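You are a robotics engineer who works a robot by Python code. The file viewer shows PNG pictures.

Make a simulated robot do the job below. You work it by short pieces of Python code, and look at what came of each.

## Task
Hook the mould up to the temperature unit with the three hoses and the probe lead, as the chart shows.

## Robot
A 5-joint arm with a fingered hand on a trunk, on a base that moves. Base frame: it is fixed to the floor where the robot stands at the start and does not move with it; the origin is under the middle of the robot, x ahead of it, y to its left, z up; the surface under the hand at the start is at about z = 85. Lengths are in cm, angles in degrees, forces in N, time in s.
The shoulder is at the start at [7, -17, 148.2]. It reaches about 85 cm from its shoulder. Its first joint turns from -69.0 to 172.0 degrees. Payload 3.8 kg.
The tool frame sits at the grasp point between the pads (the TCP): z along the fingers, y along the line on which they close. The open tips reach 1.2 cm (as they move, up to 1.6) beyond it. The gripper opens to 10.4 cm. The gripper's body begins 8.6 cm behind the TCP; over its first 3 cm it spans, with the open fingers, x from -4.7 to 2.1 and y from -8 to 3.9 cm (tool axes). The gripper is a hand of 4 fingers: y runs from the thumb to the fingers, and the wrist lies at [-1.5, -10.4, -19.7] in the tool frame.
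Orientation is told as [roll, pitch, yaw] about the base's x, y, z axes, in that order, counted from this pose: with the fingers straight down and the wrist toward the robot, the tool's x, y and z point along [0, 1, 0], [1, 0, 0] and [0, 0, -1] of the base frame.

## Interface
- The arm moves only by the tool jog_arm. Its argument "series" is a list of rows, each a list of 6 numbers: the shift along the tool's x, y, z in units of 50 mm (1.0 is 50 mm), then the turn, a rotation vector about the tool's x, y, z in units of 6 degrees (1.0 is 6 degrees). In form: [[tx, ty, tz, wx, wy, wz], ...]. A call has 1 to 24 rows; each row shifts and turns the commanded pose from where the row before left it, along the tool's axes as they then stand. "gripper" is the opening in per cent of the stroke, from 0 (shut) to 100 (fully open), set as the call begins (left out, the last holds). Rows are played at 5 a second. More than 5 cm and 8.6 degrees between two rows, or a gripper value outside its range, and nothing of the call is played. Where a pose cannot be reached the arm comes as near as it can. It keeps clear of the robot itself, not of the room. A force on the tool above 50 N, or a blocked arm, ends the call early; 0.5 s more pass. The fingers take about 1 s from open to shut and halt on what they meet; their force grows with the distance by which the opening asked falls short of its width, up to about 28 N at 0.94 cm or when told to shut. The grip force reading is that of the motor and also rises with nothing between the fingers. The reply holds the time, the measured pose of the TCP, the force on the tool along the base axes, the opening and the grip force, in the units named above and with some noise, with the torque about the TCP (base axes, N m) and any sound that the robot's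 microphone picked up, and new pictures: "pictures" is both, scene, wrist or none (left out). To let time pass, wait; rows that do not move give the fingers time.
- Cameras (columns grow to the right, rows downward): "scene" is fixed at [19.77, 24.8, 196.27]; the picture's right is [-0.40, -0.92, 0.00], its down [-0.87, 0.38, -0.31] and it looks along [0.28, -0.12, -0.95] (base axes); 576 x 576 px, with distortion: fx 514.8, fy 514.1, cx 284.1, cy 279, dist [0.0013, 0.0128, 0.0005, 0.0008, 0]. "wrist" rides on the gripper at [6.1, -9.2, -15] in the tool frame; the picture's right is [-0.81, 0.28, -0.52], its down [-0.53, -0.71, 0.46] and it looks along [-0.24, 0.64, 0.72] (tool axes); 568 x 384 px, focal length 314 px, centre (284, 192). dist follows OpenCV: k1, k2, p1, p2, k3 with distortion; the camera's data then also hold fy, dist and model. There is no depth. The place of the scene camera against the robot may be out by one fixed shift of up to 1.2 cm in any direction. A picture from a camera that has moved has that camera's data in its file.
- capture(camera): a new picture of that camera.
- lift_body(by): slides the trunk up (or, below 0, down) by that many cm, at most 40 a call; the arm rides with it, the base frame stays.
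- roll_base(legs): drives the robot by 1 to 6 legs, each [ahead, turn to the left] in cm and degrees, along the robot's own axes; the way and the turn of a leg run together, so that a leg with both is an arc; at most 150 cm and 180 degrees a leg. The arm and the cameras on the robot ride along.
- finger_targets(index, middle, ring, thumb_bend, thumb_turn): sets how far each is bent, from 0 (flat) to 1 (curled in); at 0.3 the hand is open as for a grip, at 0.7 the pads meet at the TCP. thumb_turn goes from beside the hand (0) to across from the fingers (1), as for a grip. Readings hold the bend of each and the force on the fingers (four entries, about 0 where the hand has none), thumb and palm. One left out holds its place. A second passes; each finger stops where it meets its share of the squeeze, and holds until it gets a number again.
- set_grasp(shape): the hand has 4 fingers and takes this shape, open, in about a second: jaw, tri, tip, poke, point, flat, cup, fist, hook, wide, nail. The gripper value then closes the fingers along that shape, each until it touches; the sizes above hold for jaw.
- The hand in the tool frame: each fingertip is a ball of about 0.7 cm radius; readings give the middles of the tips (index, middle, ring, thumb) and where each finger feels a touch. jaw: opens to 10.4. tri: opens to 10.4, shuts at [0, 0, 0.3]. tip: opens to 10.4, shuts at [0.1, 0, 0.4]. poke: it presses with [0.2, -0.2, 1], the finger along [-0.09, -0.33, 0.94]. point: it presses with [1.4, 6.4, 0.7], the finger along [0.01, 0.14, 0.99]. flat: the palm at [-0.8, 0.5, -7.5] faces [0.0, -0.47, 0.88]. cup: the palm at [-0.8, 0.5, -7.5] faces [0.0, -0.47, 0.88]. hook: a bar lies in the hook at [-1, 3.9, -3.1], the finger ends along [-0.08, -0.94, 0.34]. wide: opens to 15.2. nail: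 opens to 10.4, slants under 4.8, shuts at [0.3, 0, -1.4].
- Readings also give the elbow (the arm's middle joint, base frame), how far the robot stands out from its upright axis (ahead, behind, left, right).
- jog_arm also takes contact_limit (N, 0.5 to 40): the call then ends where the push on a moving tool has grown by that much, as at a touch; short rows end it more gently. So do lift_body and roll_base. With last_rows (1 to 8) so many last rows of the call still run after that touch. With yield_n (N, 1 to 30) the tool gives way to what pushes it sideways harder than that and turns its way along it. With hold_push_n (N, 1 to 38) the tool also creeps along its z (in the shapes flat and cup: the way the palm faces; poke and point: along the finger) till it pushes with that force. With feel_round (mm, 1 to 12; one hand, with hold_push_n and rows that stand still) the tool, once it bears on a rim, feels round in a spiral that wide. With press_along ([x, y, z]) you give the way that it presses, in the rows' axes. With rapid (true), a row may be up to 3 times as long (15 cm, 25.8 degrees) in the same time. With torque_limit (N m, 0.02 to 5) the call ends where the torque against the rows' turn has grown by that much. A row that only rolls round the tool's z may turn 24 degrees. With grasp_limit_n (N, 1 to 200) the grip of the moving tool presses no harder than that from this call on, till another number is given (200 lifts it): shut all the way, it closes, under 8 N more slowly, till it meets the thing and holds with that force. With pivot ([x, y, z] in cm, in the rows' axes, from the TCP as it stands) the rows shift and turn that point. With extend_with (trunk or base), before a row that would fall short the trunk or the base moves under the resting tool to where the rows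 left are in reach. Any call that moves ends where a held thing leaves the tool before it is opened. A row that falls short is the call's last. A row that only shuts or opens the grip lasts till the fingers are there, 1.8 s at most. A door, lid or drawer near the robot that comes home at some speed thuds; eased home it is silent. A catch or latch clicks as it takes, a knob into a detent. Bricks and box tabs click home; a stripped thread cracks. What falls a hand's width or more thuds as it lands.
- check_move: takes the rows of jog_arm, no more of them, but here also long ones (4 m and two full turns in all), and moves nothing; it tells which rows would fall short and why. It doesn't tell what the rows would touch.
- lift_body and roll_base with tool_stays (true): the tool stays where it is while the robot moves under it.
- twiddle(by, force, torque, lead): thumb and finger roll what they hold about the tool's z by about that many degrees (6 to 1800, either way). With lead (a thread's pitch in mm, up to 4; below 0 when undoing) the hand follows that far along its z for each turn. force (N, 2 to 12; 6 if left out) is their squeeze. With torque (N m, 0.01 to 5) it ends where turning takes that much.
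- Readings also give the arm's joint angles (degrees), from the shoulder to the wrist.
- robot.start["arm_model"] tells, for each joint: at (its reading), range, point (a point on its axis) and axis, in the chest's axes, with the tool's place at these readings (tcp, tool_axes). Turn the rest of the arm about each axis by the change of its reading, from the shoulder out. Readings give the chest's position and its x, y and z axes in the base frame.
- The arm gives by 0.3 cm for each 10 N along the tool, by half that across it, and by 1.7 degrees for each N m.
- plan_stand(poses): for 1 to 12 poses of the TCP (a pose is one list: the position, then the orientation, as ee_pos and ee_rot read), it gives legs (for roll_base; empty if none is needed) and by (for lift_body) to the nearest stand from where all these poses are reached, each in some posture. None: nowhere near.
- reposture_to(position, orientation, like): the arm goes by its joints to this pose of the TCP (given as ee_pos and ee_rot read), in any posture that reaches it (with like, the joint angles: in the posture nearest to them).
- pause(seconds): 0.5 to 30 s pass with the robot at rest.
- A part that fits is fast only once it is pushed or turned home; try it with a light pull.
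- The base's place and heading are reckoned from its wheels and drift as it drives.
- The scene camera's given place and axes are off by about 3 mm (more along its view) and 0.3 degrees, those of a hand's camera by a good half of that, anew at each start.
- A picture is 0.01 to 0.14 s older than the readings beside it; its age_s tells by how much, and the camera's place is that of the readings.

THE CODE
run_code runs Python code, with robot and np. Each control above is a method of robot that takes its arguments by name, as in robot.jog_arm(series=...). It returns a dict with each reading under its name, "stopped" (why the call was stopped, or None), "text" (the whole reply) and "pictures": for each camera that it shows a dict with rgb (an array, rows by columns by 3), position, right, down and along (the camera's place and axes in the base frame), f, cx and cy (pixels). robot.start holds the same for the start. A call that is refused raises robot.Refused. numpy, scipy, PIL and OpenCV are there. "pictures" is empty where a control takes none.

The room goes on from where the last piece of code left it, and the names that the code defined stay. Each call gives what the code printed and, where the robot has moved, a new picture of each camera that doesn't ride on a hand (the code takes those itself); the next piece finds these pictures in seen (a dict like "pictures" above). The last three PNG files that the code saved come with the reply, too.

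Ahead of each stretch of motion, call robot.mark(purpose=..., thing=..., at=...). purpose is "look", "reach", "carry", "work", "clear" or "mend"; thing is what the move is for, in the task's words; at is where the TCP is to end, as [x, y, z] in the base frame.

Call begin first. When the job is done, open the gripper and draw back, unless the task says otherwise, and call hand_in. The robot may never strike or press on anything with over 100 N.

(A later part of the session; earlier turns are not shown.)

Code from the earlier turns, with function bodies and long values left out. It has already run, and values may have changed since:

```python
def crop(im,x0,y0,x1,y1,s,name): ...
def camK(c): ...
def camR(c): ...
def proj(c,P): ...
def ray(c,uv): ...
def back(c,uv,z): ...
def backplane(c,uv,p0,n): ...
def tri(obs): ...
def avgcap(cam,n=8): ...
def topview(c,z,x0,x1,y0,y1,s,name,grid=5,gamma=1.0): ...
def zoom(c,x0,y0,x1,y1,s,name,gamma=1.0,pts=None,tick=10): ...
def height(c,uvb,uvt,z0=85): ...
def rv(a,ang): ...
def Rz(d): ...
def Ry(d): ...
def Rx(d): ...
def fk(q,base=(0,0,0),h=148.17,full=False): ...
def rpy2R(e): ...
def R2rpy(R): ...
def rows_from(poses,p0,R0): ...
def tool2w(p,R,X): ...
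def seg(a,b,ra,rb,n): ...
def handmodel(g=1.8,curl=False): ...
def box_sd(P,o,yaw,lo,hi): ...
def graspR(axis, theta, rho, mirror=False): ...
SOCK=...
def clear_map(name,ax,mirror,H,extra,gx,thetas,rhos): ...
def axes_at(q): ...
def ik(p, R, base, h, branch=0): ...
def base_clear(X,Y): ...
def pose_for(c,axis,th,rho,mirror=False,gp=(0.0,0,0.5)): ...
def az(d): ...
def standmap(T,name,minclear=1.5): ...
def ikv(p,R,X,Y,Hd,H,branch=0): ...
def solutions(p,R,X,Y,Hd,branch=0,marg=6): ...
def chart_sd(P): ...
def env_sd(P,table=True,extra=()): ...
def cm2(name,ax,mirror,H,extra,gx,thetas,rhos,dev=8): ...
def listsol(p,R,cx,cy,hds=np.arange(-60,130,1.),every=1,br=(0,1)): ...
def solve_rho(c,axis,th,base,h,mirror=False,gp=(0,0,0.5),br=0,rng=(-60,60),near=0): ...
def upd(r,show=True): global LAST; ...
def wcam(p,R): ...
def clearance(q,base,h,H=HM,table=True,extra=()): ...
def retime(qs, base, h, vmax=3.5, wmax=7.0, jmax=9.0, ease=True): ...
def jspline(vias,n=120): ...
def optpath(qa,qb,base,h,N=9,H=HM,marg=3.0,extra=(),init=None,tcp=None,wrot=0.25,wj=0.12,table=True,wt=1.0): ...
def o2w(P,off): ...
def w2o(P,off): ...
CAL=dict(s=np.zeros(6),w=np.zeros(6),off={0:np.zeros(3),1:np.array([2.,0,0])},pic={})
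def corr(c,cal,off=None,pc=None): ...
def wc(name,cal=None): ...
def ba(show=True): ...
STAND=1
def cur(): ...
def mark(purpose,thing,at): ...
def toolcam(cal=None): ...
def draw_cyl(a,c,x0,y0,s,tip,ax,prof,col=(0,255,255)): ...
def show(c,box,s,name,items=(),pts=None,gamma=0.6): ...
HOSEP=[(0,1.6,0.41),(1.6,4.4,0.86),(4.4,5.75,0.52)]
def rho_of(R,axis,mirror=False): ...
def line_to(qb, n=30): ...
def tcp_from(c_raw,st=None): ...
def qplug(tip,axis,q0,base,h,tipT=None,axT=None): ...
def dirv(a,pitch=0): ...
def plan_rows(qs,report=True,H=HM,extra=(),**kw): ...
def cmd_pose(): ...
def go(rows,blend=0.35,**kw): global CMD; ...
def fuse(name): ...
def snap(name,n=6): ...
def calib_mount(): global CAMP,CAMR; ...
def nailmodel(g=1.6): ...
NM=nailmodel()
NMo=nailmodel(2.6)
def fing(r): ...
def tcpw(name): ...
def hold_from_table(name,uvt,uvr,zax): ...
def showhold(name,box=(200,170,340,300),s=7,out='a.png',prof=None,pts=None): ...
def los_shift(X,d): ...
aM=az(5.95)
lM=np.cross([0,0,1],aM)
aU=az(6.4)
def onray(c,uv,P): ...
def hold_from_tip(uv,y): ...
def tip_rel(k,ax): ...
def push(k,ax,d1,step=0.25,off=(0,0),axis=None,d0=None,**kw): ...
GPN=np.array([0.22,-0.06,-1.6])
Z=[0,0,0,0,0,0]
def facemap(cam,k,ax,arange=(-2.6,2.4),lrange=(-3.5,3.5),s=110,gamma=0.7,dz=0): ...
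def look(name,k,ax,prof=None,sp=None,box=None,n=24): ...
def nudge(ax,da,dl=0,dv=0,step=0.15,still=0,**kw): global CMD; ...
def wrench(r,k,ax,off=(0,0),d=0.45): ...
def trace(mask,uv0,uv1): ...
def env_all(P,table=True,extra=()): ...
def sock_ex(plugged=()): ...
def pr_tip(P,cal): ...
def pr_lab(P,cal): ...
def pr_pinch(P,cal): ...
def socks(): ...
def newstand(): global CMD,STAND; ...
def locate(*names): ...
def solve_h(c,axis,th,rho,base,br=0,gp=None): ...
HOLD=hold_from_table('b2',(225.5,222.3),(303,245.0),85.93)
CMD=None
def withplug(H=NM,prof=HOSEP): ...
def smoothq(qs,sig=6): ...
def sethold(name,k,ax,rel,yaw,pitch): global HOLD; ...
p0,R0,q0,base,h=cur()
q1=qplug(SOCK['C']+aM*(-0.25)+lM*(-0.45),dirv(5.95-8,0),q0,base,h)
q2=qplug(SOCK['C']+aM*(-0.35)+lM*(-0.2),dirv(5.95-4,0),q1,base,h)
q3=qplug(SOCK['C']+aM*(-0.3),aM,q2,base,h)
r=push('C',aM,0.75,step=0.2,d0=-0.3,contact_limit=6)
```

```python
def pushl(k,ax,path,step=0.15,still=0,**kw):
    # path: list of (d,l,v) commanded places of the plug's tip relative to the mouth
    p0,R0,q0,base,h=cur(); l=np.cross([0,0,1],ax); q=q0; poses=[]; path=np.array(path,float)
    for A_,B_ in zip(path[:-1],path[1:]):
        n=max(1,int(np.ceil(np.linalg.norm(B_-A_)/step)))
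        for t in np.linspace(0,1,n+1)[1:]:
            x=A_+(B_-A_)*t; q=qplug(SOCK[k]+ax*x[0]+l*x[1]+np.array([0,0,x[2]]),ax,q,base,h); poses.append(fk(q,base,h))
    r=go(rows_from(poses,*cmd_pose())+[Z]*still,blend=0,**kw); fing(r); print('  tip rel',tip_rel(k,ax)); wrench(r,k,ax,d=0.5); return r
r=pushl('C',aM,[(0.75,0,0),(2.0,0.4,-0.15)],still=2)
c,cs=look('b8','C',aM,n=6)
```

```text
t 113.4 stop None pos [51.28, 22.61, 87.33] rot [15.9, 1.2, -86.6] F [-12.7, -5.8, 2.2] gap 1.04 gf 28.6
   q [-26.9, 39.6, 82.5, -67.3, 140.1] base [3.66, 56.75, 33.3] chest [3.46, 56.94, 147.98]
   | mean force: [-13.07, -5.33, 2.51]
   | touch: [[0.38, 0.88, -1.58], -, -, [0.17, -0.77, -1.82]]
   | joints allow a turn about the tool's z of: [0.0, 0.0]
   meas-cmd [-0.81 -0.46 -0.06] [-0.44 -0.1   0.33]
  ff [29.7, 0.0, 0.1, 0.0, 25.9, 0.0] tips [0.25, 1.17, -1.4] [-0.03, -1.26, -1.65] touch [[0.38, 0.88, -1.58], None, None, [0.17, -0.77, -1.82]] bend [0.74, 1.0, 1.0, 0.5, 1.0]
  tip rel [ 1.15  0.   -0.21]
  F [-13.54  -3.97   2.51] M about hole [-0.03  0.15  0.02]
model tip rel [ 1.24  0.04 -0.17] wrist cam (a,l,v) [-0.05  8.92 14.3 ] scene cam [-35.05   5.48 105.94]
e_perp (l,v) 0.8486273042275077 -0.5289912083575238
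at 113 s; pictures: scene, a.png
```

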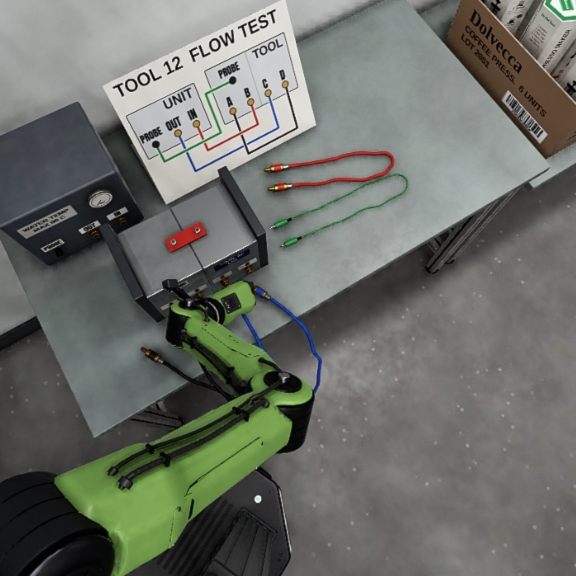

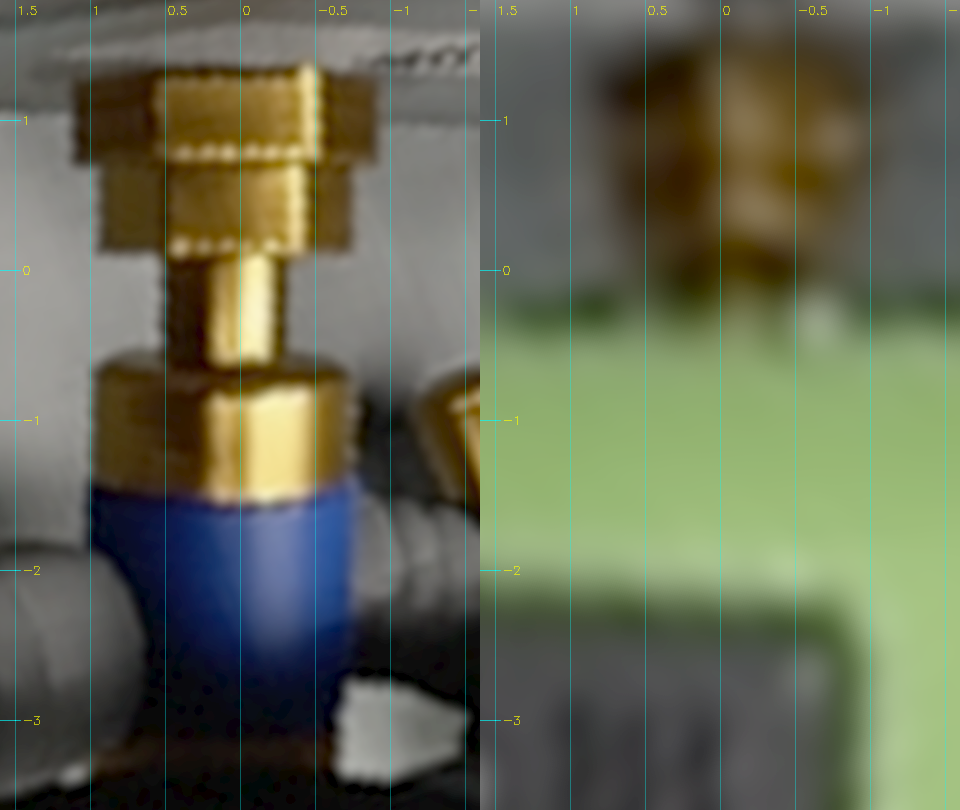

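```python
r=pushl('C',aM,[(2.0,0.4,-0.15),(2.3,0.45,-0.02),(3.1,0.6,-0.03)],still=2)
c,cs=look('b9','C',aM,n=6)
```

```text
t 115.7 stop None pos [51.87, 22.79, 87.41] rot [15.9, 1.0, -86.8] F [-24.2, -5.7, 1.5] gap 1.03 gf 28.2
   q [-25.6, 39.5, 81.5, -67.7, 139.3] base [3.66, 56.75, 33.3] chest [3.11, 57.07, 147.86]
   | mean force: [-23.39, -5.08, 1.11]
   | touch: [[0.32, 0.92, -1.39], [-0.78, 0.63, -2.91], -, [-0.12, -0.67, -1.85]]
   | joints allow a turn about the tool's z of: [0.0, 0.0]
   meas-cmd [-1.3  -0.59 -0.1 ] [-0.53 -0.1   0.51]
  ff [27.3, 2.8, 0.0, 0.1, 25.7, 0.0] tips [0.3, 1.16, -1.33] [-0.13, -1.19, -1.84] touch [[0.32, 0.92, -1.39], [-0.78, 0.63, -2.91], None, [-0.12, -0.67, -1.85]] bend [0.74, 1.0, 1.0, 0.5, 1.0]
  tip rel [ 1.75  0.12 -0.13]
  F [-23.79  -2.67   1.11] M about hole [0.02 0.15 0.  ]
model tip rel [ 1.73  0.1  -0.15] wrist cam (a,l,v) [ 0.5   9.03 14.29] scene cam [-35.05   5.48 105.94]
e_perp (l,v) 0.8453242312811472 -0.5342536326586255
at 116 s; pictures: scene, a.png
```

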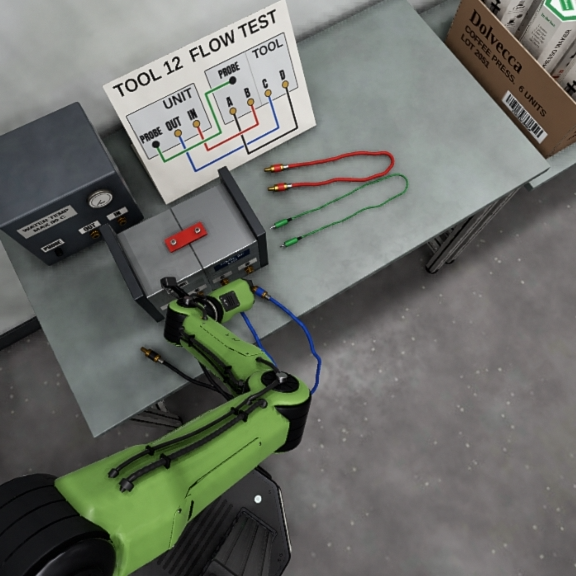

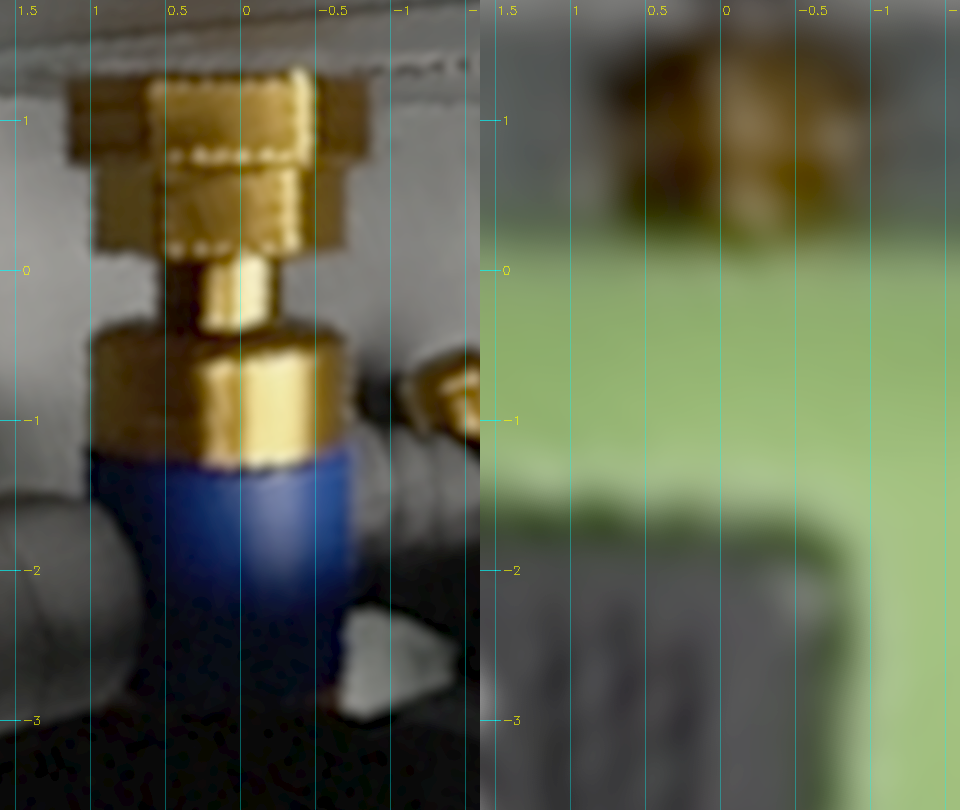

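```python
p0,R0,q0,base,h=cur()
def setcmd(k,ax,x):
    global CMD
    p0,R0,q0,base,h=cur(); l=np.cross([0,0,1],ax); q=qplug(SOCK[k]+ax*x[0]+l*x[1]+np.array([0,0,x[2]]),ax,q0,base,h); p,R=fk(q,base,h); off=CAL['off'][STAND]
    CMD=(w2o(p,off),Rz(off[2]).T@R)
print(CMD)
if CMD is None: setcmd('C',aM,(3.1,0.6,-0.03))
r=pushl('C',aM,[(3.1,0.6,-0.03),(3.15,0.65,0.32)],still=3)
c,cs=look('b9','C',aM,n=6)
```

```text
None
t 117.0 stop None pos [52.29, 22.95, 87.53] rot [15.8, 0.9, -86.8] F [-18.1, -5.8, -2.8] gap 0.96 gf 27.9
   q [-25.3, 39.6, 81.7, -68.2, 139.1] base [3.66, 56.76, 33.3] chest [3.41, 56.96, 147.9]
   | mean force: [-17.67, -6.18, -3.24]
   | touch: [[0.31, 0.94, -1.4], [-0.8, 0.54, -2.92], -, [-0.08, -0.69, -1.81]]
   | joints allow a turn about the tool's z of: [0.0, 0.0]
   | heard: snap
   meas-cmd [-0.92 -0.46 -0.33] [-0.06 -0.23  0.64]
  ff [27.6, 0.6, 0.1, 0.1, 23.3, 0.1] tips [0.32, 1.33, -1.28] [-0.13, -1.19, -1.84] touch [[0.31, 0.94, -1.4], [-0.8, 0.54, -2.92], None, [-0.08, -0.69, -1.81]] bend [0.74, 1.0, 1.0, 0.5, 1.0]
  tip rel [ 2.19  0.24 -0.02]
  F [-18.21  -4.35  -3.24] M about hole [-0.    0.04  0.02]
model tip rel [ 2.18  0.27 -0.02] wrist cam (a,l,v) [ 0.98  9.22 14.42] scene cam [-35.05   5.48 105.94]
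e_perp (l,v) 0.8426961546353562 -0.5383894417266964
at 117 s; pictures: scene, a.png
```

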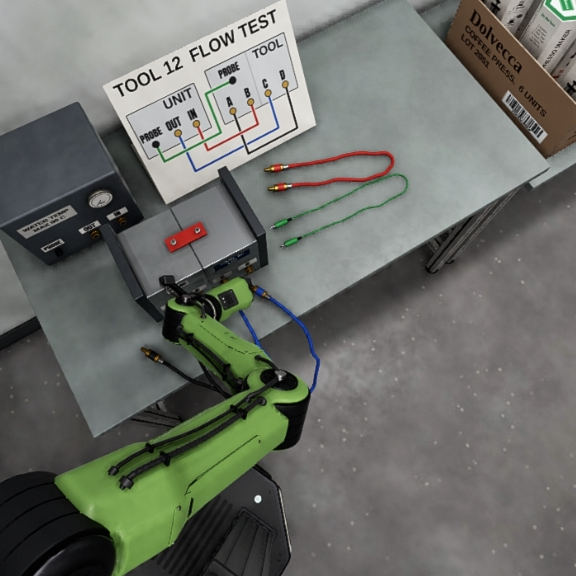

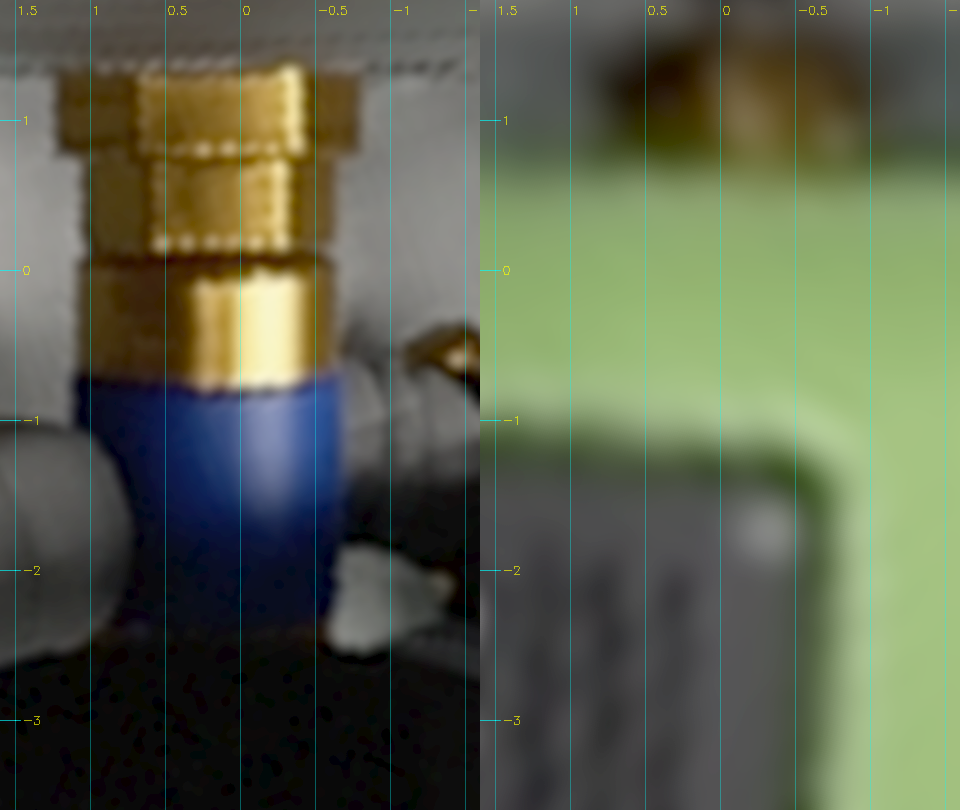

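```python
if CMD is None: setcmd('C',aM,(3.15,0.65,0.32))
r=pushl('C',aM,[(3.15,0.65,0.32),(2.0,0.15,0.0),(1.55,0.1,0.0)],step=0.4,still=2)
c,cs=look('b10','C',aM,n=16)
topview(cs,85.9,28,62,-8,52,18,'b.png',gamma=0.7)
```

```text
t 118.9 stop None pos [51.95, 23.03, 87.48] rot [15.9, 1.3, -86.0] F [2.9, 0.4, -1.4] gap 0.94 gf 27.8
   q [-26.7, 39.8, 82.6, -67.1, 139.7] base [3.67, 56.76, 33.3] chest [3.72, 57.09, 147.79]
   | mean force: [2.58, -0.33, -0.59]
   | touch: [[0.46, 0.9, -1.54], -, -, [0.24, -0.73, -1.87]]
   | joints allow a turn about the tool's z of: [0.0, 0.0]
   meas-cmd [ 0.27  0.31 -0.06] [ 0.16 -0.13 -0.13]
  ff [23.2, 0.0, 0.0, 0.1, 24.0, 0.0] tips [0.31, 1.2, -1.33] [0.13, -1.2, -1.83] touch [[0.46, 0.9, -1.54], None, None, [0.24, -0.73, -1.87]] bend [0.74, 1.0, 1.0, 0.5, 1.0]
  tip rel [ 1.86  0.39 -0.06]
  F [ 2.53 -0.59 -0.59] M about hole [ 0.03  0.02 -0.02]
model tip rel [ 1.84  0.32 -0.12] wrist cam (a,l,v) [ 0.47  9.15 14.38] scene cam [-35.05   5.48 105.94]
e_perp (l,v) 0.843817583095913 -0.5366301207146055
at 119 s; pictures: scene, a.png, b.png
```

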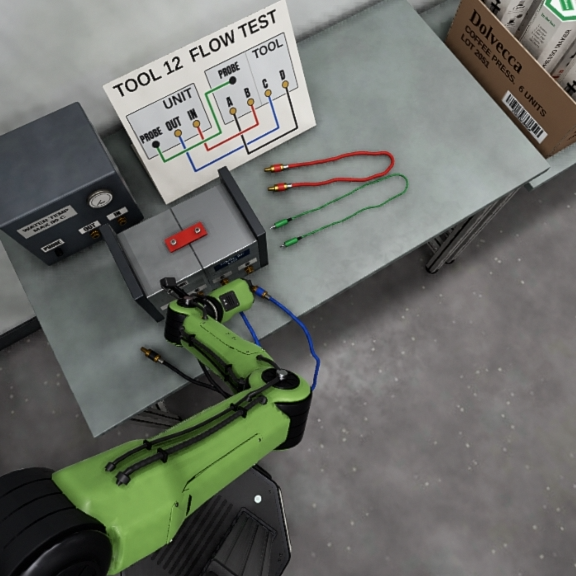

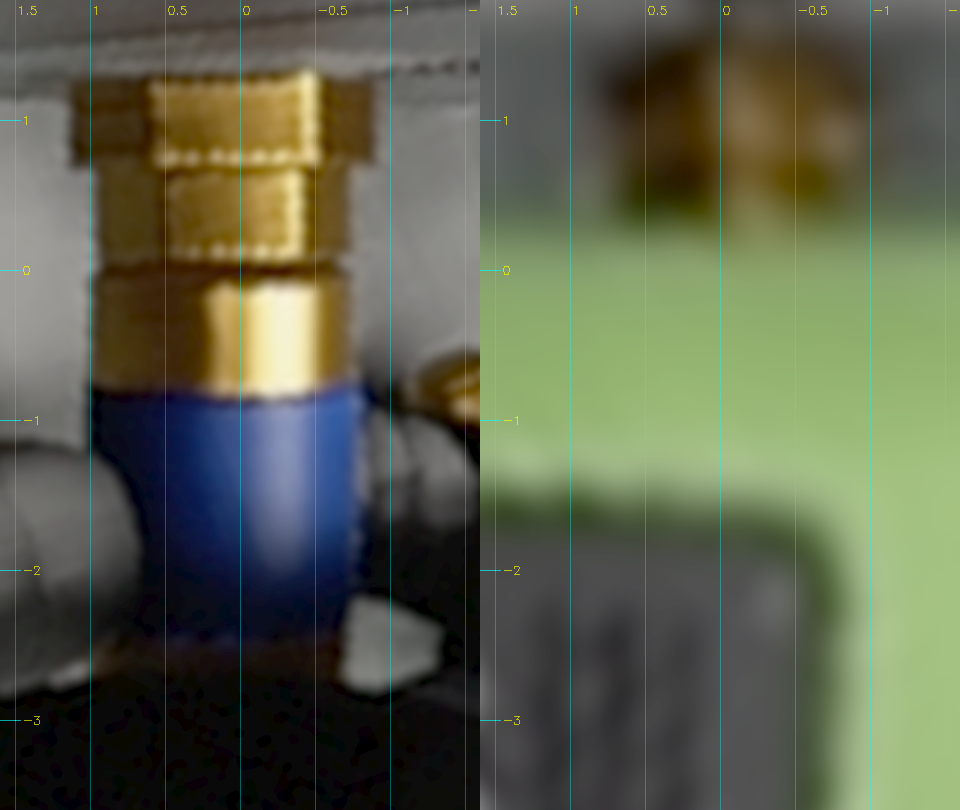

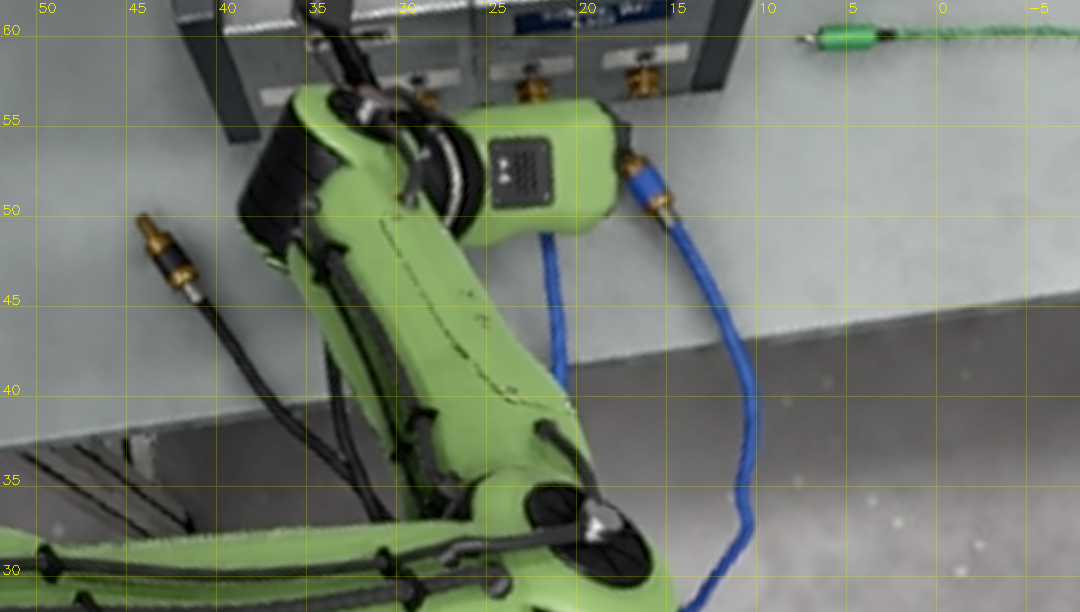

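```python
cs=corr(avgcap('scene',24),CAL['s'])
topview(cs,85.88,40,54,36,50,60,'a.png',grid=1,gamma=0.7)
topview(cs,85.88,44,58,8,22,60,'b.png',grid=1,gamma=0.7)
# planar elastica C -> OUT
from scipy.optimize import minimize
def elastica(P0,t0,P1,t1,L,n=40):
    ds=L/n
    def pts(th): return np.vstack([P0,P0+np.cumsum(np.c_[np.cos(th),np.sin(th)]*ds,0)])
    f=lambda th:np.sum(np.diff(np.r_[t0,th,t1])**2)
    s=minimize(f,np.linspace(t0,t1,n),constraints={'type':'eq','fun':lambda th:pts(th)[-1]-P1},method='SLSQP',options={'maxiter':500})
    return pts(s.x)
for L in (52,57,62):
    P=elastica((SOCK['C']-aM*4.15)[:2],np.radians(186),(SOCK['OUT']-aU*4.15)[:2],np.radians(6.4),L); print(L,P[::3].round(1).tolist())
```

```text
52 [[50.7, 22.1], [46.9, 22.7], [43.6, 24.8], [41.6, 28.1], [41.1, 31.9], [42.2, 35.6], [44.5, 38.8], [47.6, 41.1], [51.2, 42.6], [55.0, 43.5], [58.9, 43.9], [62.7, 44.0], [66.6, 44.0], [70.5, 44.2]]
57 [[50.7, 22.1], [46.5, 22.5], [42.7, 24.4], [39.9, 27.7], [38.8, 31.8], [39.5, 36.0], [41.8, 39.6], [45.2, 42.2], [49.1, 43.8], [53.3, 44.5], [57.6, 44.6], [61.9, 44.4], [66.1, 44.2], [70.4, 44.2]]
62 [[50.7, 22.1], [46.1, 22.4], [41.8, 24.1], [38.4, 27.3], [36.7, 31.6], [37.0, 36.2], [39.3, 40.2], [42.8, 43.2], [47.2, 44.9], [51.8, 45.5], [56.4, 45.4], [61.0, 44.9], [65.6, 44.4], [70.3, 44.2]]
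at 119 s; pictures: a.png, b.png
```

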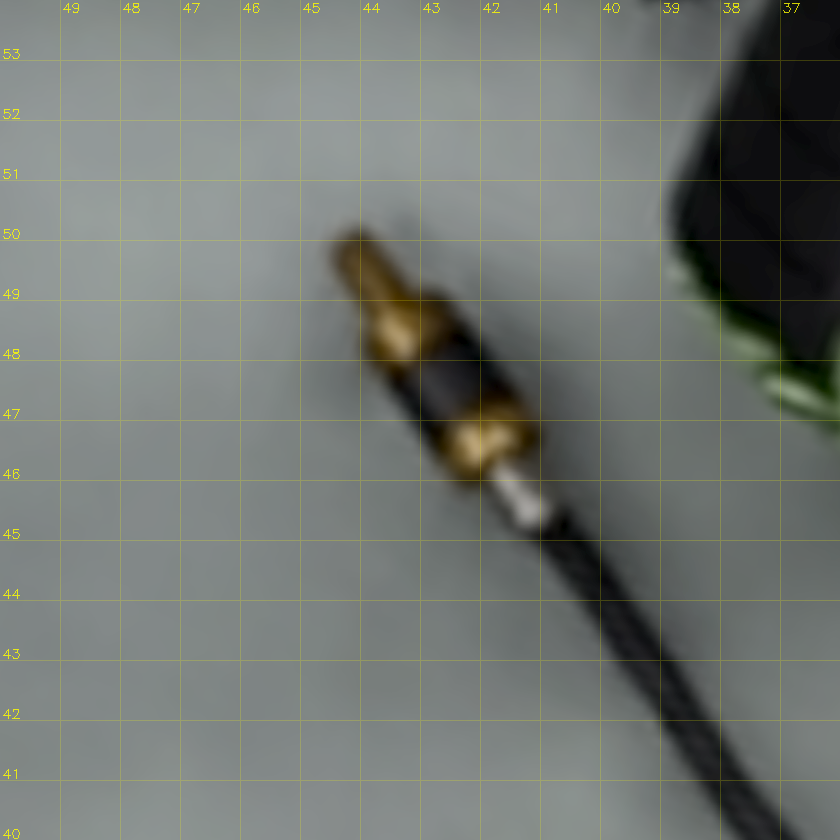

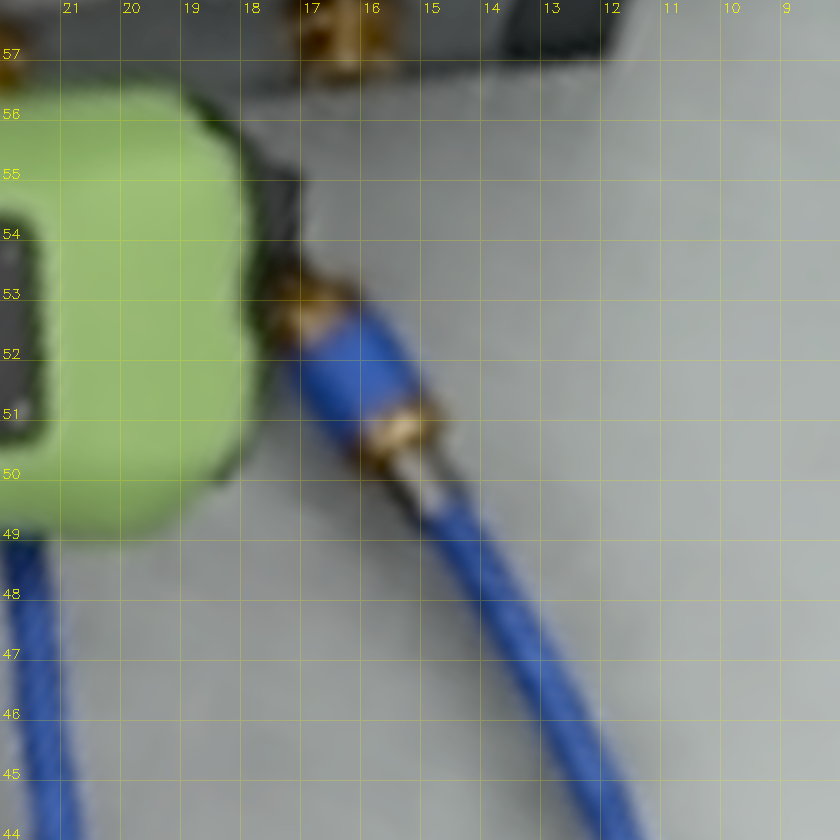

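```python
tK=np.array([50.03,44.3,85.88]); aK=dirv(np.degrees(np.arctan2(44.3-40.95,50.03-45.3)),0); print(np.degrees(np.arctan2(aK[1],aK[0])))
aF=dirv(31,0); tF=np.array([51.9,16.1,85.88])+aF*3.1
p0,R0,q0,base,h=cur(); print(base,h,q0)
for nm,t_,a_ in (('K1',tK,aK),('K1park',np.array([52,53,85.88]),dirv(45,0)),('Bfar',tF,aF)):
  for hd in (33.4,42,50,60):
    b=(base[0],base[1],hd)
    out=[]
    for th in (5,10,15):
        s=solve_rho(t_-a_*3.55,a_,th,b,148.2,gp=GPN)
        hs=solve_h(t_-a_*3.55,a_,th,0,b)
        out.append((th,None if s is None else (round(s[0],1),s[1].round(0).tolist()),[round(x[0],1) for x in hs]))
    print(nm,hd,out)
```

```text
35.30785239197388
(np.float64(4.857416206062582), np.float64(56.75211660918217), np.float64(33.448050715387296)) 147.79 [-26.7  39.8  82.6 -67.1 139.7]
K1 33.4 [(5, (-16.5, [-22.0, 23.0, 93.0, -68.0, 100.0]), [120.9]), (10, (-17.2, [-24.0, 23.0, 93.0, -62.0, 104.0]), [120.7]), (15, (-18.4, [-26.0, 24.0, 93.0, -56.0, 108.0]), [119.8])]
K1 42 [(5, (-13.6, [-29.0, 27.0, 94.0, -66.0, 112.0]), [128.8]), (10, (-15.3, [-32.0, 28.0, 94.0, -60.0, 117.0]), [127.0]), (15, (-17.5, [-34.0, 29.0, 94.0, -54.0, 121.0]), [124.7])]
K1 50 [(5, (-11.3, [-36.0, 30.0, 95.0, -65.0, 124.0]), [133.6]), (10, (-14.0, [-39.0, 31.0, 95.0, -58.0, 129.0]), [130.6]), (15, (-17.4, [-41.0, 32.0, 94.0, -51.0, 134.0]), [127.3])]
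K1 60 [(5, (-8.8, [-45.0, 32.0, 94.0, -63.0, 137.0]), [137.8]), (10, (-13.2, [-48.0, 34.0, 94.0, -54.0, 143.0]), [133.3]), (15, (-18.5, [-50.0, 35.0, 93.0, -45.0, 148.0]), [128.4])]
K1park 33.4 [(5, (-20.9, [-12.0, 16.0, 89.0, -70.0, 85.0]), []), (10, (-20.6, [-15.0, 16.0, 90.0, -65.0, 89.0]), []), (15, (-20.6, [-17.0, 17.0, 90.0, -59.0, 93.0]), [])]
K1park 42 [(5, (-17.2, [-19.0, 21.0, 92.0, -68.0, 97.0]), [117.8]), (10, (-17.8, [-22.0, 22.0, 92.0, -63.0, 101.0]), [118.3]), (15, (-18.7, [-24.0, 22.0, 93.0, -57.0, 105.0]), [118.0])]
K1park 50 [(5, (-14.3, [-26.0, 26.0, 93.0, -67.0, 109.0]), [127.1]), (10, (-15.7, [-29.0, 26.0, 94.0, -61.0, 113.0]), [125.7]), (15, (-17.6, [-31.0, 27.0, 94.0, -55.0, 118.0]), [123.8])]
K1park 60 [(5, (-11.1, [-35.0, 30.0, 94.0, -66.0, 123.0]), [133.9]), (10, (-13.7, [-38.0, 31.0, 94.0, -59.0, 128.0]), [131.0]), (15, (-17.0, [-40.0, 32.0, 94.0, -52.0, 133.0]), [127.8])]
Bfar 33.4 [(5, (0.3, [-30.0, 42.0, 67.0, -41.0, 115.0]), [148.7]), (10, (-1.7, [-32.0, 43.0, 66.0, -35.0, 119.0]), [144.5]), (15, (-4.3, [-33.0, 44.0, 65.0, -28.0, 124.0]), [])]
Bfar 42 [(5, (0.8, [-39.0, 44.0, 65.0, -38.0, 128.0]), [149.6]), (10, (-2.6, [-41.0, 44.0, 64.0, -30.0, 132.0]), []), (15, (-6.4, [-42.0, 45.0, 61.0, -22.0, 137.0]), [])]
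Bfar 50 [(5, (0.5, [-46.0, 43.0, 62.0, -33.0, 138.0]), [135.5, 149.3]), (10, (-4.2, [-48.0, 43.0, 59.0, -24.0, 142.0]), []), (15, (-9.3, [-48.0, 43.0, 56.0, -14.0, 147.0]), [])]
Bfar 60 [(5, (-0.6, [-52.0, 39.0, 55.0, -25.0, 148.0]), [140.2, 145.8]), (10, (-7.0, [-53.0, 39.0, 51.0, -13.0, 152.0]), []), (15, (-13.3, [-52.0, 39.0, 44.0, -1.0, 155.0]), [])]
at 119 s; pictures: none, as the robot has not moved
```

```python
def hose_ex(pts,r=0.5):
    pts=np.array(pts,float); return [(a,b,r) for a,b in zip(pts[:-1],pts[1:])]
exA=hose_ex([SOCK['A']-aM*3.6,SOCK['A']-aM*9+[0,0,-0.7],SOCK['A']-aM*15+[0,0,-3]]); exC=hose_ex([SOCK['C']-aM*3.6,SOCK['C']-aM*9+[0,0,-0.7],SOCK['C']-aM*15+[0,0,-3]])
ex=sock_ex(('A','C'))+exA+exC
p0,R0,q0,base,h=cur()
cK=tK-aK*3.3; 
for th in (3,8):
    s=solve_rho(cK+[0,0,0.2],aK,th,base,h,gp=GPN); p,R=s[2],s[3]; P=tool2w(p,R,NMo[:,:3]); D=env_all(P,True,ex)-NMo[:,3]; m=D.min(0); idx=np.argsort(m)[:5]
    print(th,s[0],s[1],[(int(i),int(D[:,i].argmin()),float(round(m[i],2))) for i in idx], np.delete(D,6,0).min(), clearance(s[1],base,h,NMo,extra=ex))
qK=s[1]
qKh=solve_rho(cK+[0,0,2.7],aK,8,base,h,gp=GPN)[1]
def qpin(c,q,R,base,h):
    return qplug(c,R[:,0],q,base,h,tipT=np.array(GPN),axT=np.array([1.,0,0]))
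pin0=p0+R0@np.array(GPN)
qu=qpin(pin0+[0,0,2.6]-aM*0.8,q0,R0,base,h)
qs=optpath(qu,qKh,base,h,H=NMo,marg=np.array([2,2.5,3,3,3,3,3,2.5,2]),extra=ex)
qs=smoothq(jspline(np.vstack([q0,(q0+qu)/2,qs[::10],qs[-1:]])),3)
rows,poses=plan_rows(qs,H=NMo,extra=ex,vmax=3.0)
for p,R in poses: print((p+R@np.array(GPN)).round(1), (env_sd(tool2w(p,R,NMo[:,:3]),True,ex)-NMo[:,3]).min().round(1))
```

```text
3 -16.038494131990447 [-21.04  22.7   93.59 -70.96  98.04] [(0, 6, -0.3), (1, 6, -0.09), (2, 6, 0.12), (3, 6, 0.12), (28, 6, 0.76)] 1.7617416755982946 (np.float64(-0.298321228846288), np.float64(9.601070035049226))
8 -16.62438728939554 [-23.47  23.3   94.42 -65.56 102.21] [(0, 6, -0.32), (1, 6, -0.11), (2, 6, 0.09), (3, 6, 0.09), (28, 6, 0.78)] 1.4764865784706 (np.float64(-0.31283972644885405), np.float64(10.275412319227986))
rows 11 max [0.09 0.56 0.49 0.57 0.27 0.65] hand clear 0.0 at 0 arm 7.2
[52.6 22.7 90.2] 0.0
[51.8 23.6 92.2] 1.0
[51.2 26.1 93.2] 2.5
[50.4 28.7 93.8] 3.3
[49.5 31.2 94.1] 3.1
[48.7 33.8 94.4] 3.2
[47.9 36.4 94.1] 2.9
[47.6 39.  93.1] 2.6
[47.4 40.8 91.1] 2.2
[47.4 41.9 89.4] 2.1
[47.3 42.4 88.6] 2.2
at 119 s; pictures: none, as the robot has not moved
```

```python
mark('clear','blue hose plug in port C',pin0+[0,0,1.2])
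r=go([Z,Z]+rows[:2],gripper=25)
mark('reach','black hose, free plug',fk(qK,base,h)[0])
r=go(rows[2:])
c=snap('k1'); cs=corr(avgcap('scene',12),CAL['s'])
show(c,(190,170,330,310),7,'a.png',[(tK,aK,HOSEP)],gamma=0.6)
topview(cs,85.9,20,62,-8,52,18,'b.png',gamma=0.7)
```

```text
t 121.2 stop None pos [50.96, 23.9, 90.54] rot [15.5, -1.0, -85.6] F [0.0, 0.2, -0.1] gap 2.64 gf 0.1
   q [-30.4, 42.1, 92.0, -75.2, 141.7] base [3.66, 56.76, 33.3] chest [3.69, 57.07, 147.79]
   | joints allow a turn about the tool's z of: [0.0, 0.0]
   meas-cmd [ 0.11  0.12 -0.02] [0.27 0.17 0.05]
t 123.3 stop None pos [45.84, 43.16, 86.91] rot [7.7, 15.8, -54.9] F [1.0, -0.9, -0.6] gap 2.64 gf 0.0
   q [-24.9, 24.6, 100.1, -70.3, 103.2] base [3.66, 56.76, 33.3] chest [3.77, 57.1, 147.96]
   | joints allow a turn about the tool's z of: [10.0, 0.0]
   meas-cmd [-0.16  0.16 -0.12] [ 0.18 -0.37  0.16]
at 123 s; pictures: scene, a.png, b.png
```

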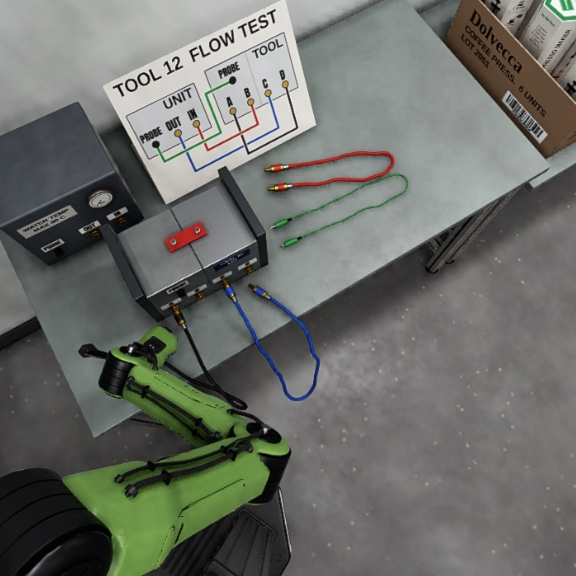

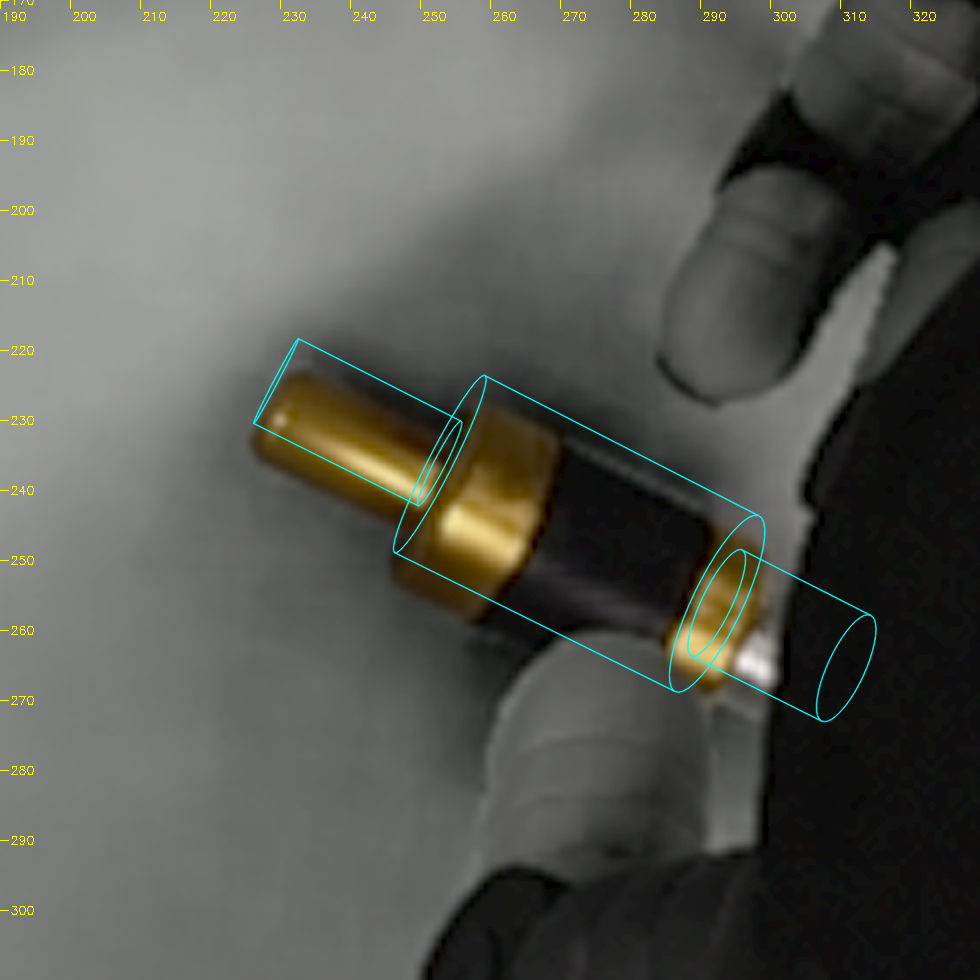

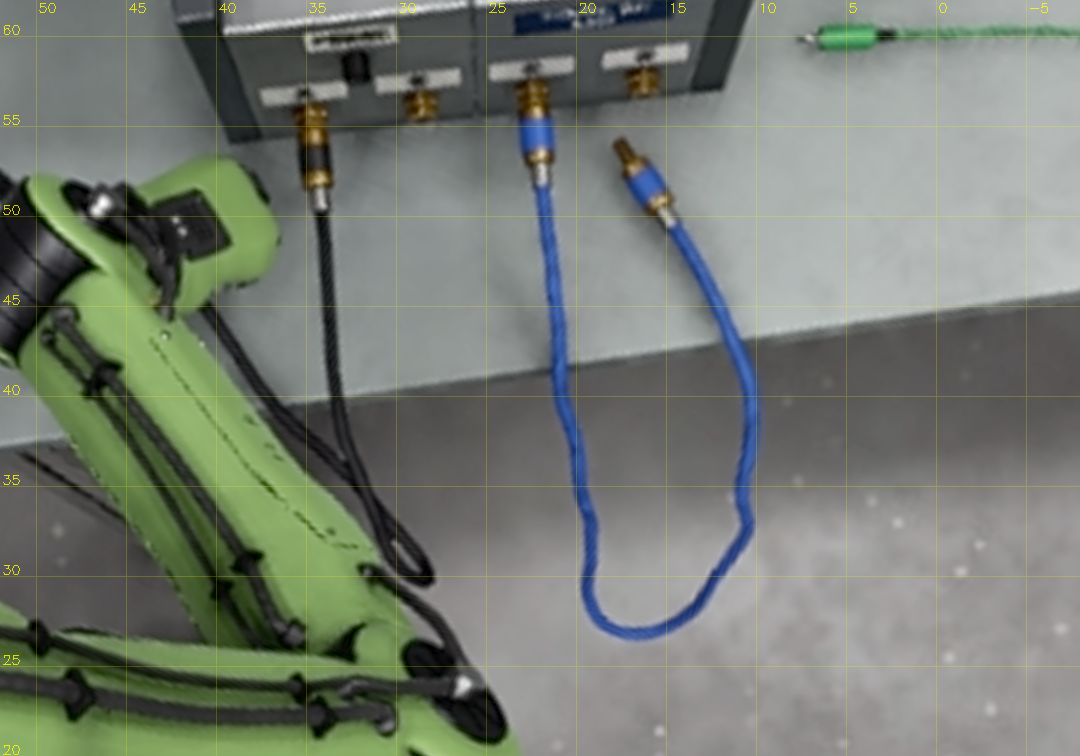

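```python
c=wc('k1'); pk=back(c,[(228.8,228.7),(292.5,258.5)],85.88); tK=pk[0]; aK=(pk[0]-pk[1])/np.linalg.norm(pk[0]-pk[1]); print(tK,np.degrees(np.arctan2(aK[1],aK[0])))
p0,R0,q0,base,h=cur(); cK=tK-aK*3.2
qd=[solve_rho(cK+[0,0,dz],aK,8,base,h,gp=GPN)[1] for dz in (2.0,1.2,0.6,0.25,0.05)]
r=go(rows_from([fk(q,base,h) for q in qd],*cmd_pose()),contact_limit=3); fing(r)
p0,R0,q0,base,h=cur(); print('pinch',p0+R0@np.array(GPN),cK)
r=upd(robot.jog_arm(series=[Z],gripper=0,grasp_limit_n=9)); fing(r); CMD=None
c=snap('k2'); show(c,(190,170,330,310),7,'a.png',[(tK,aK,HOSEP)],gamma=0.6)
```

```text
[49.81 44.46 85.88] 36.88119605120466
t 124.9 stop stopped in row 4: the force on the tool changed by as much as was asked; the commanded pose now lies on the row's line, as far along as the tool got pos [45.89, 43.01, 85.12] rot [7.9, 16.3, -52.8] F [-0.2, -0.4, 0.0] gap 2.56 gf 0.0
   q [-24.1, 23.7, 95.8, -65.7, 100.8] base [3.66, 56.76, 33.3] chest [3.75, 57.08, 147.95]
   | touch: [[-0.1, 3.82, -1.5], -, -, -]
   | joints allow a turn about the tool's z of: [10.0, 0.0]
   | stopped in row 4: the force on the tool changed by as much as was asked; the commanded pose now lies on the row's line, as far along as the tool got
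   meas-cmd [ 0.04 -0.1   0.75] [-0.39 -0.22 -0.47]
  ff [0.8, 0.1, 0.0, 0.0, 0.1, 0.0] tips [0.23, 2.02, -1.31] [0.18, -2.15, -1.44] touch [[-0.1, 3.82, -1.5], None, None, None] bend [0.71, 0.93, 0.95, 0.5, 1.0]
pinch [47.29 42.44 86.69] [47.25 42.54 85.88]
t 126.0 stop None pos [45.86, 43.06, 85.07] rot [7.9, 16.4, -52.8] F [0.1, 0.4, 0.5] gap 1.21 gf 8.7
   q [-24.1, 23.6, 95.7, -65.6, 100.8] base [3.66, 56.76, 33.3] chest [3.77, 57.08, 147.95]
   | mean force: [0.08, -0.05, 0.22]
   | touch: [[-0.16, 0.7, -0.91], -, -, [0.01, -1.0, -0.93]]
   | joints allow a turn about the tool's z of: [10.0, 0.0]
  ff [6.2, 0.0, 0.0, 0.0, 6.2, 0.0] tips [0.29, 1.18, -1.3] [0.33, -1.58, -1.43] touch [[-0.16, 0.7, -0.91], None, None, [0.01, -1.0, -0.93]] bend [0.74, 0.94, 0.96, 0.5, 1.0]
at 126 s; pictures: scene, a.png
```

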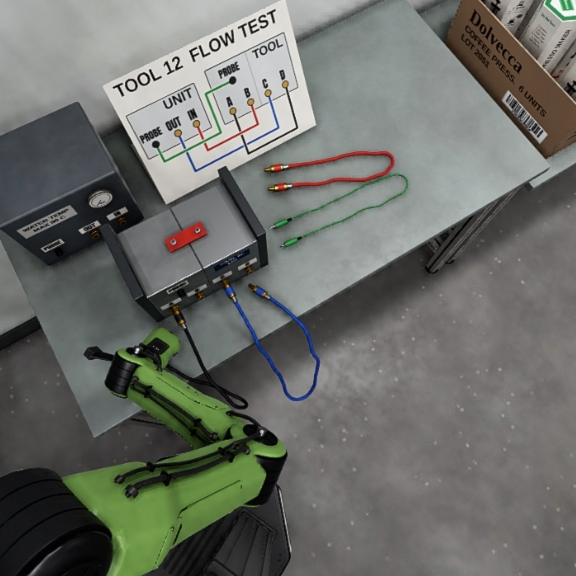

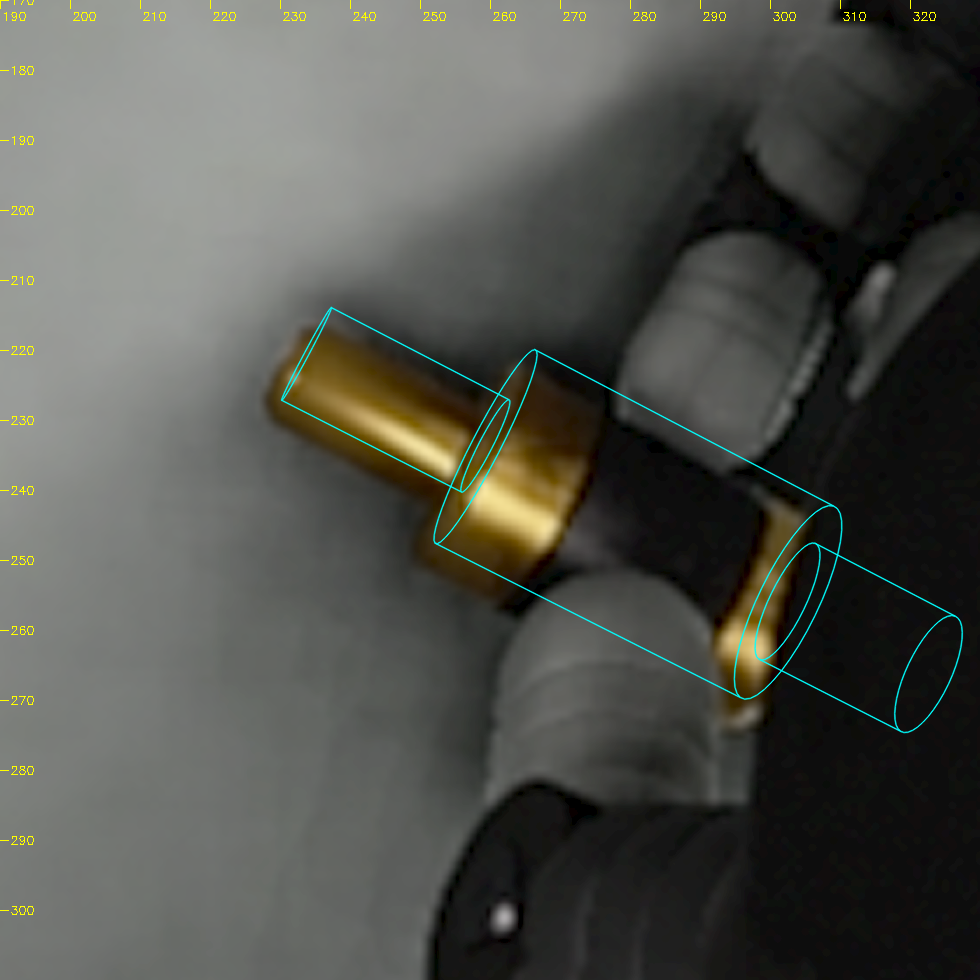

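```python
p0,R0,q0,base,h=cur(); pin=p0+R0@np.array(GPN)
for tgt in ([49,53.5],[51,52.5],[52,52]):
  for a_ in (35,45,55,65):
    print(tgt,a_,[(th,round(solve_rho(np.r_[tgt,86.8],dirv(a_,0),th,base,h,gp=GPN)[0],1)) for th in (-5,3,8,15)])
print('now',rho_of(R0,aK), (p0+R0@np.array([-0.1,3.82,-1.5]))[2])
```

```text
[49, 53.5] 35 [(-5, -24.8), (3, -24.4), (8, -24.6), (15, -25.4)]
[49, 53.5] 45 [(-5, -25.0), (3, -23.5), (8, -23.0), (15, -22.8)]
[49, 53.5] 55 [(-5, -24.9), (3, -22.3), (8, -21.0), (15, -19.9)]
[49, 53.5] 65 [(-5, -24.5), (3, -20.5), (8, -18.5), (15, -16.2)]
[51, 52.5] 35 [(-5, -23.2), (3, -22.8), (8, -22.9), (15, -23.6)]
[51, 52.5] 45 [(-5, -23.4), (3, -21.8), (8, -21.3), (15, -21.1)]
[51, 52.5] 55 [(-5, -23.2), (3, -20.5), (8, -19.2), (15, -18.0)]
[51, 52.5] 65 [(-5, -22.6), (3, -18.6), (8, -16.5), (15, -14.3)]
[52, 52] 35 [(-5, -22.5), (3, -22.0), (8, -22.1), (15, -22.8)]
[52, 52] 45 [(-5, -22.6), (3, -21.0), (8, -20.4), (15, -20.2)]
[52, 52] 55 [(-5, -22.3), (3, -19.6), (8, -18.3), (15, -17.1)]
[52, 52] 65 [(-5, -21.6), (3, -17.6), (8, -15.6), (15, -13.4)]
now -16.456726439355354 85.40358474248445
at 126 s; pictures: none, as the robot has not moved
```

```python
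p0,R0,q0,base,h=cur(); pin=p0+R0@np.array(GPN); tgt=np.array([51,53,pin[2]])
qs=[q0]+[solve_rho(pin+(tgt-pin)*t,dirv(36.9+(57-36.9)*t,0),8+2*t,base,h,gp=GPN)[1] for t in np.linspace(0,1,12)[1:]]
mark('carry','black hose, free plug: aside, out of the blue hose\'s lane',fk(qs[-1],base,h)[0])
rows,poses=plan_rows(np.array(qs),H=NM,extra=ex,vmax=1.5)
r=go(rows); fing(r)
c=snap('k3'); show(c,(190,170,330,310),7,'a.png',gamma=0.6)
```

```text
rows 10 max [0.24 0.13 0.07 0.12 0.09 0.37] hand clear 0.3 at 8 arm 10.4
t 129.2 stop None pos [49.76, 53.59, 85.09] rot [10.3, 18.6, -33.2] F [-0.7, -0.4, 0.3] gap 1.07 gf 8.7
   q [-11.6, 15.3, 89.8, -63.6, 76.4] base [3.66, 56.76, 33.3] chest [3.75, 57.07, 147.95]
   | touch: [[-0.07, 0.79, -0.73], -, -, [0.03, -0.94, -0.86]]
   | joints allow a turn about the tool's z of: [0.0, 0.0]
   meas-cmd [ 0.25  0.05 -0.  ] [-0.15  0.33  0.06]
  ff [10.2, 0.0, 0.0, 0.1, 9.5, 0.0] tips [0.29, 1.18, -1.3] [0.29, -1.42, -1.52] touch [[-0.07, 0.79, -0.73], None, None, [0.03, -0.94, -0.86]] bend [0.73, 1.0, 1.0, 0.5, 1.0]
at 129 s; pictures: scene, a.png
```

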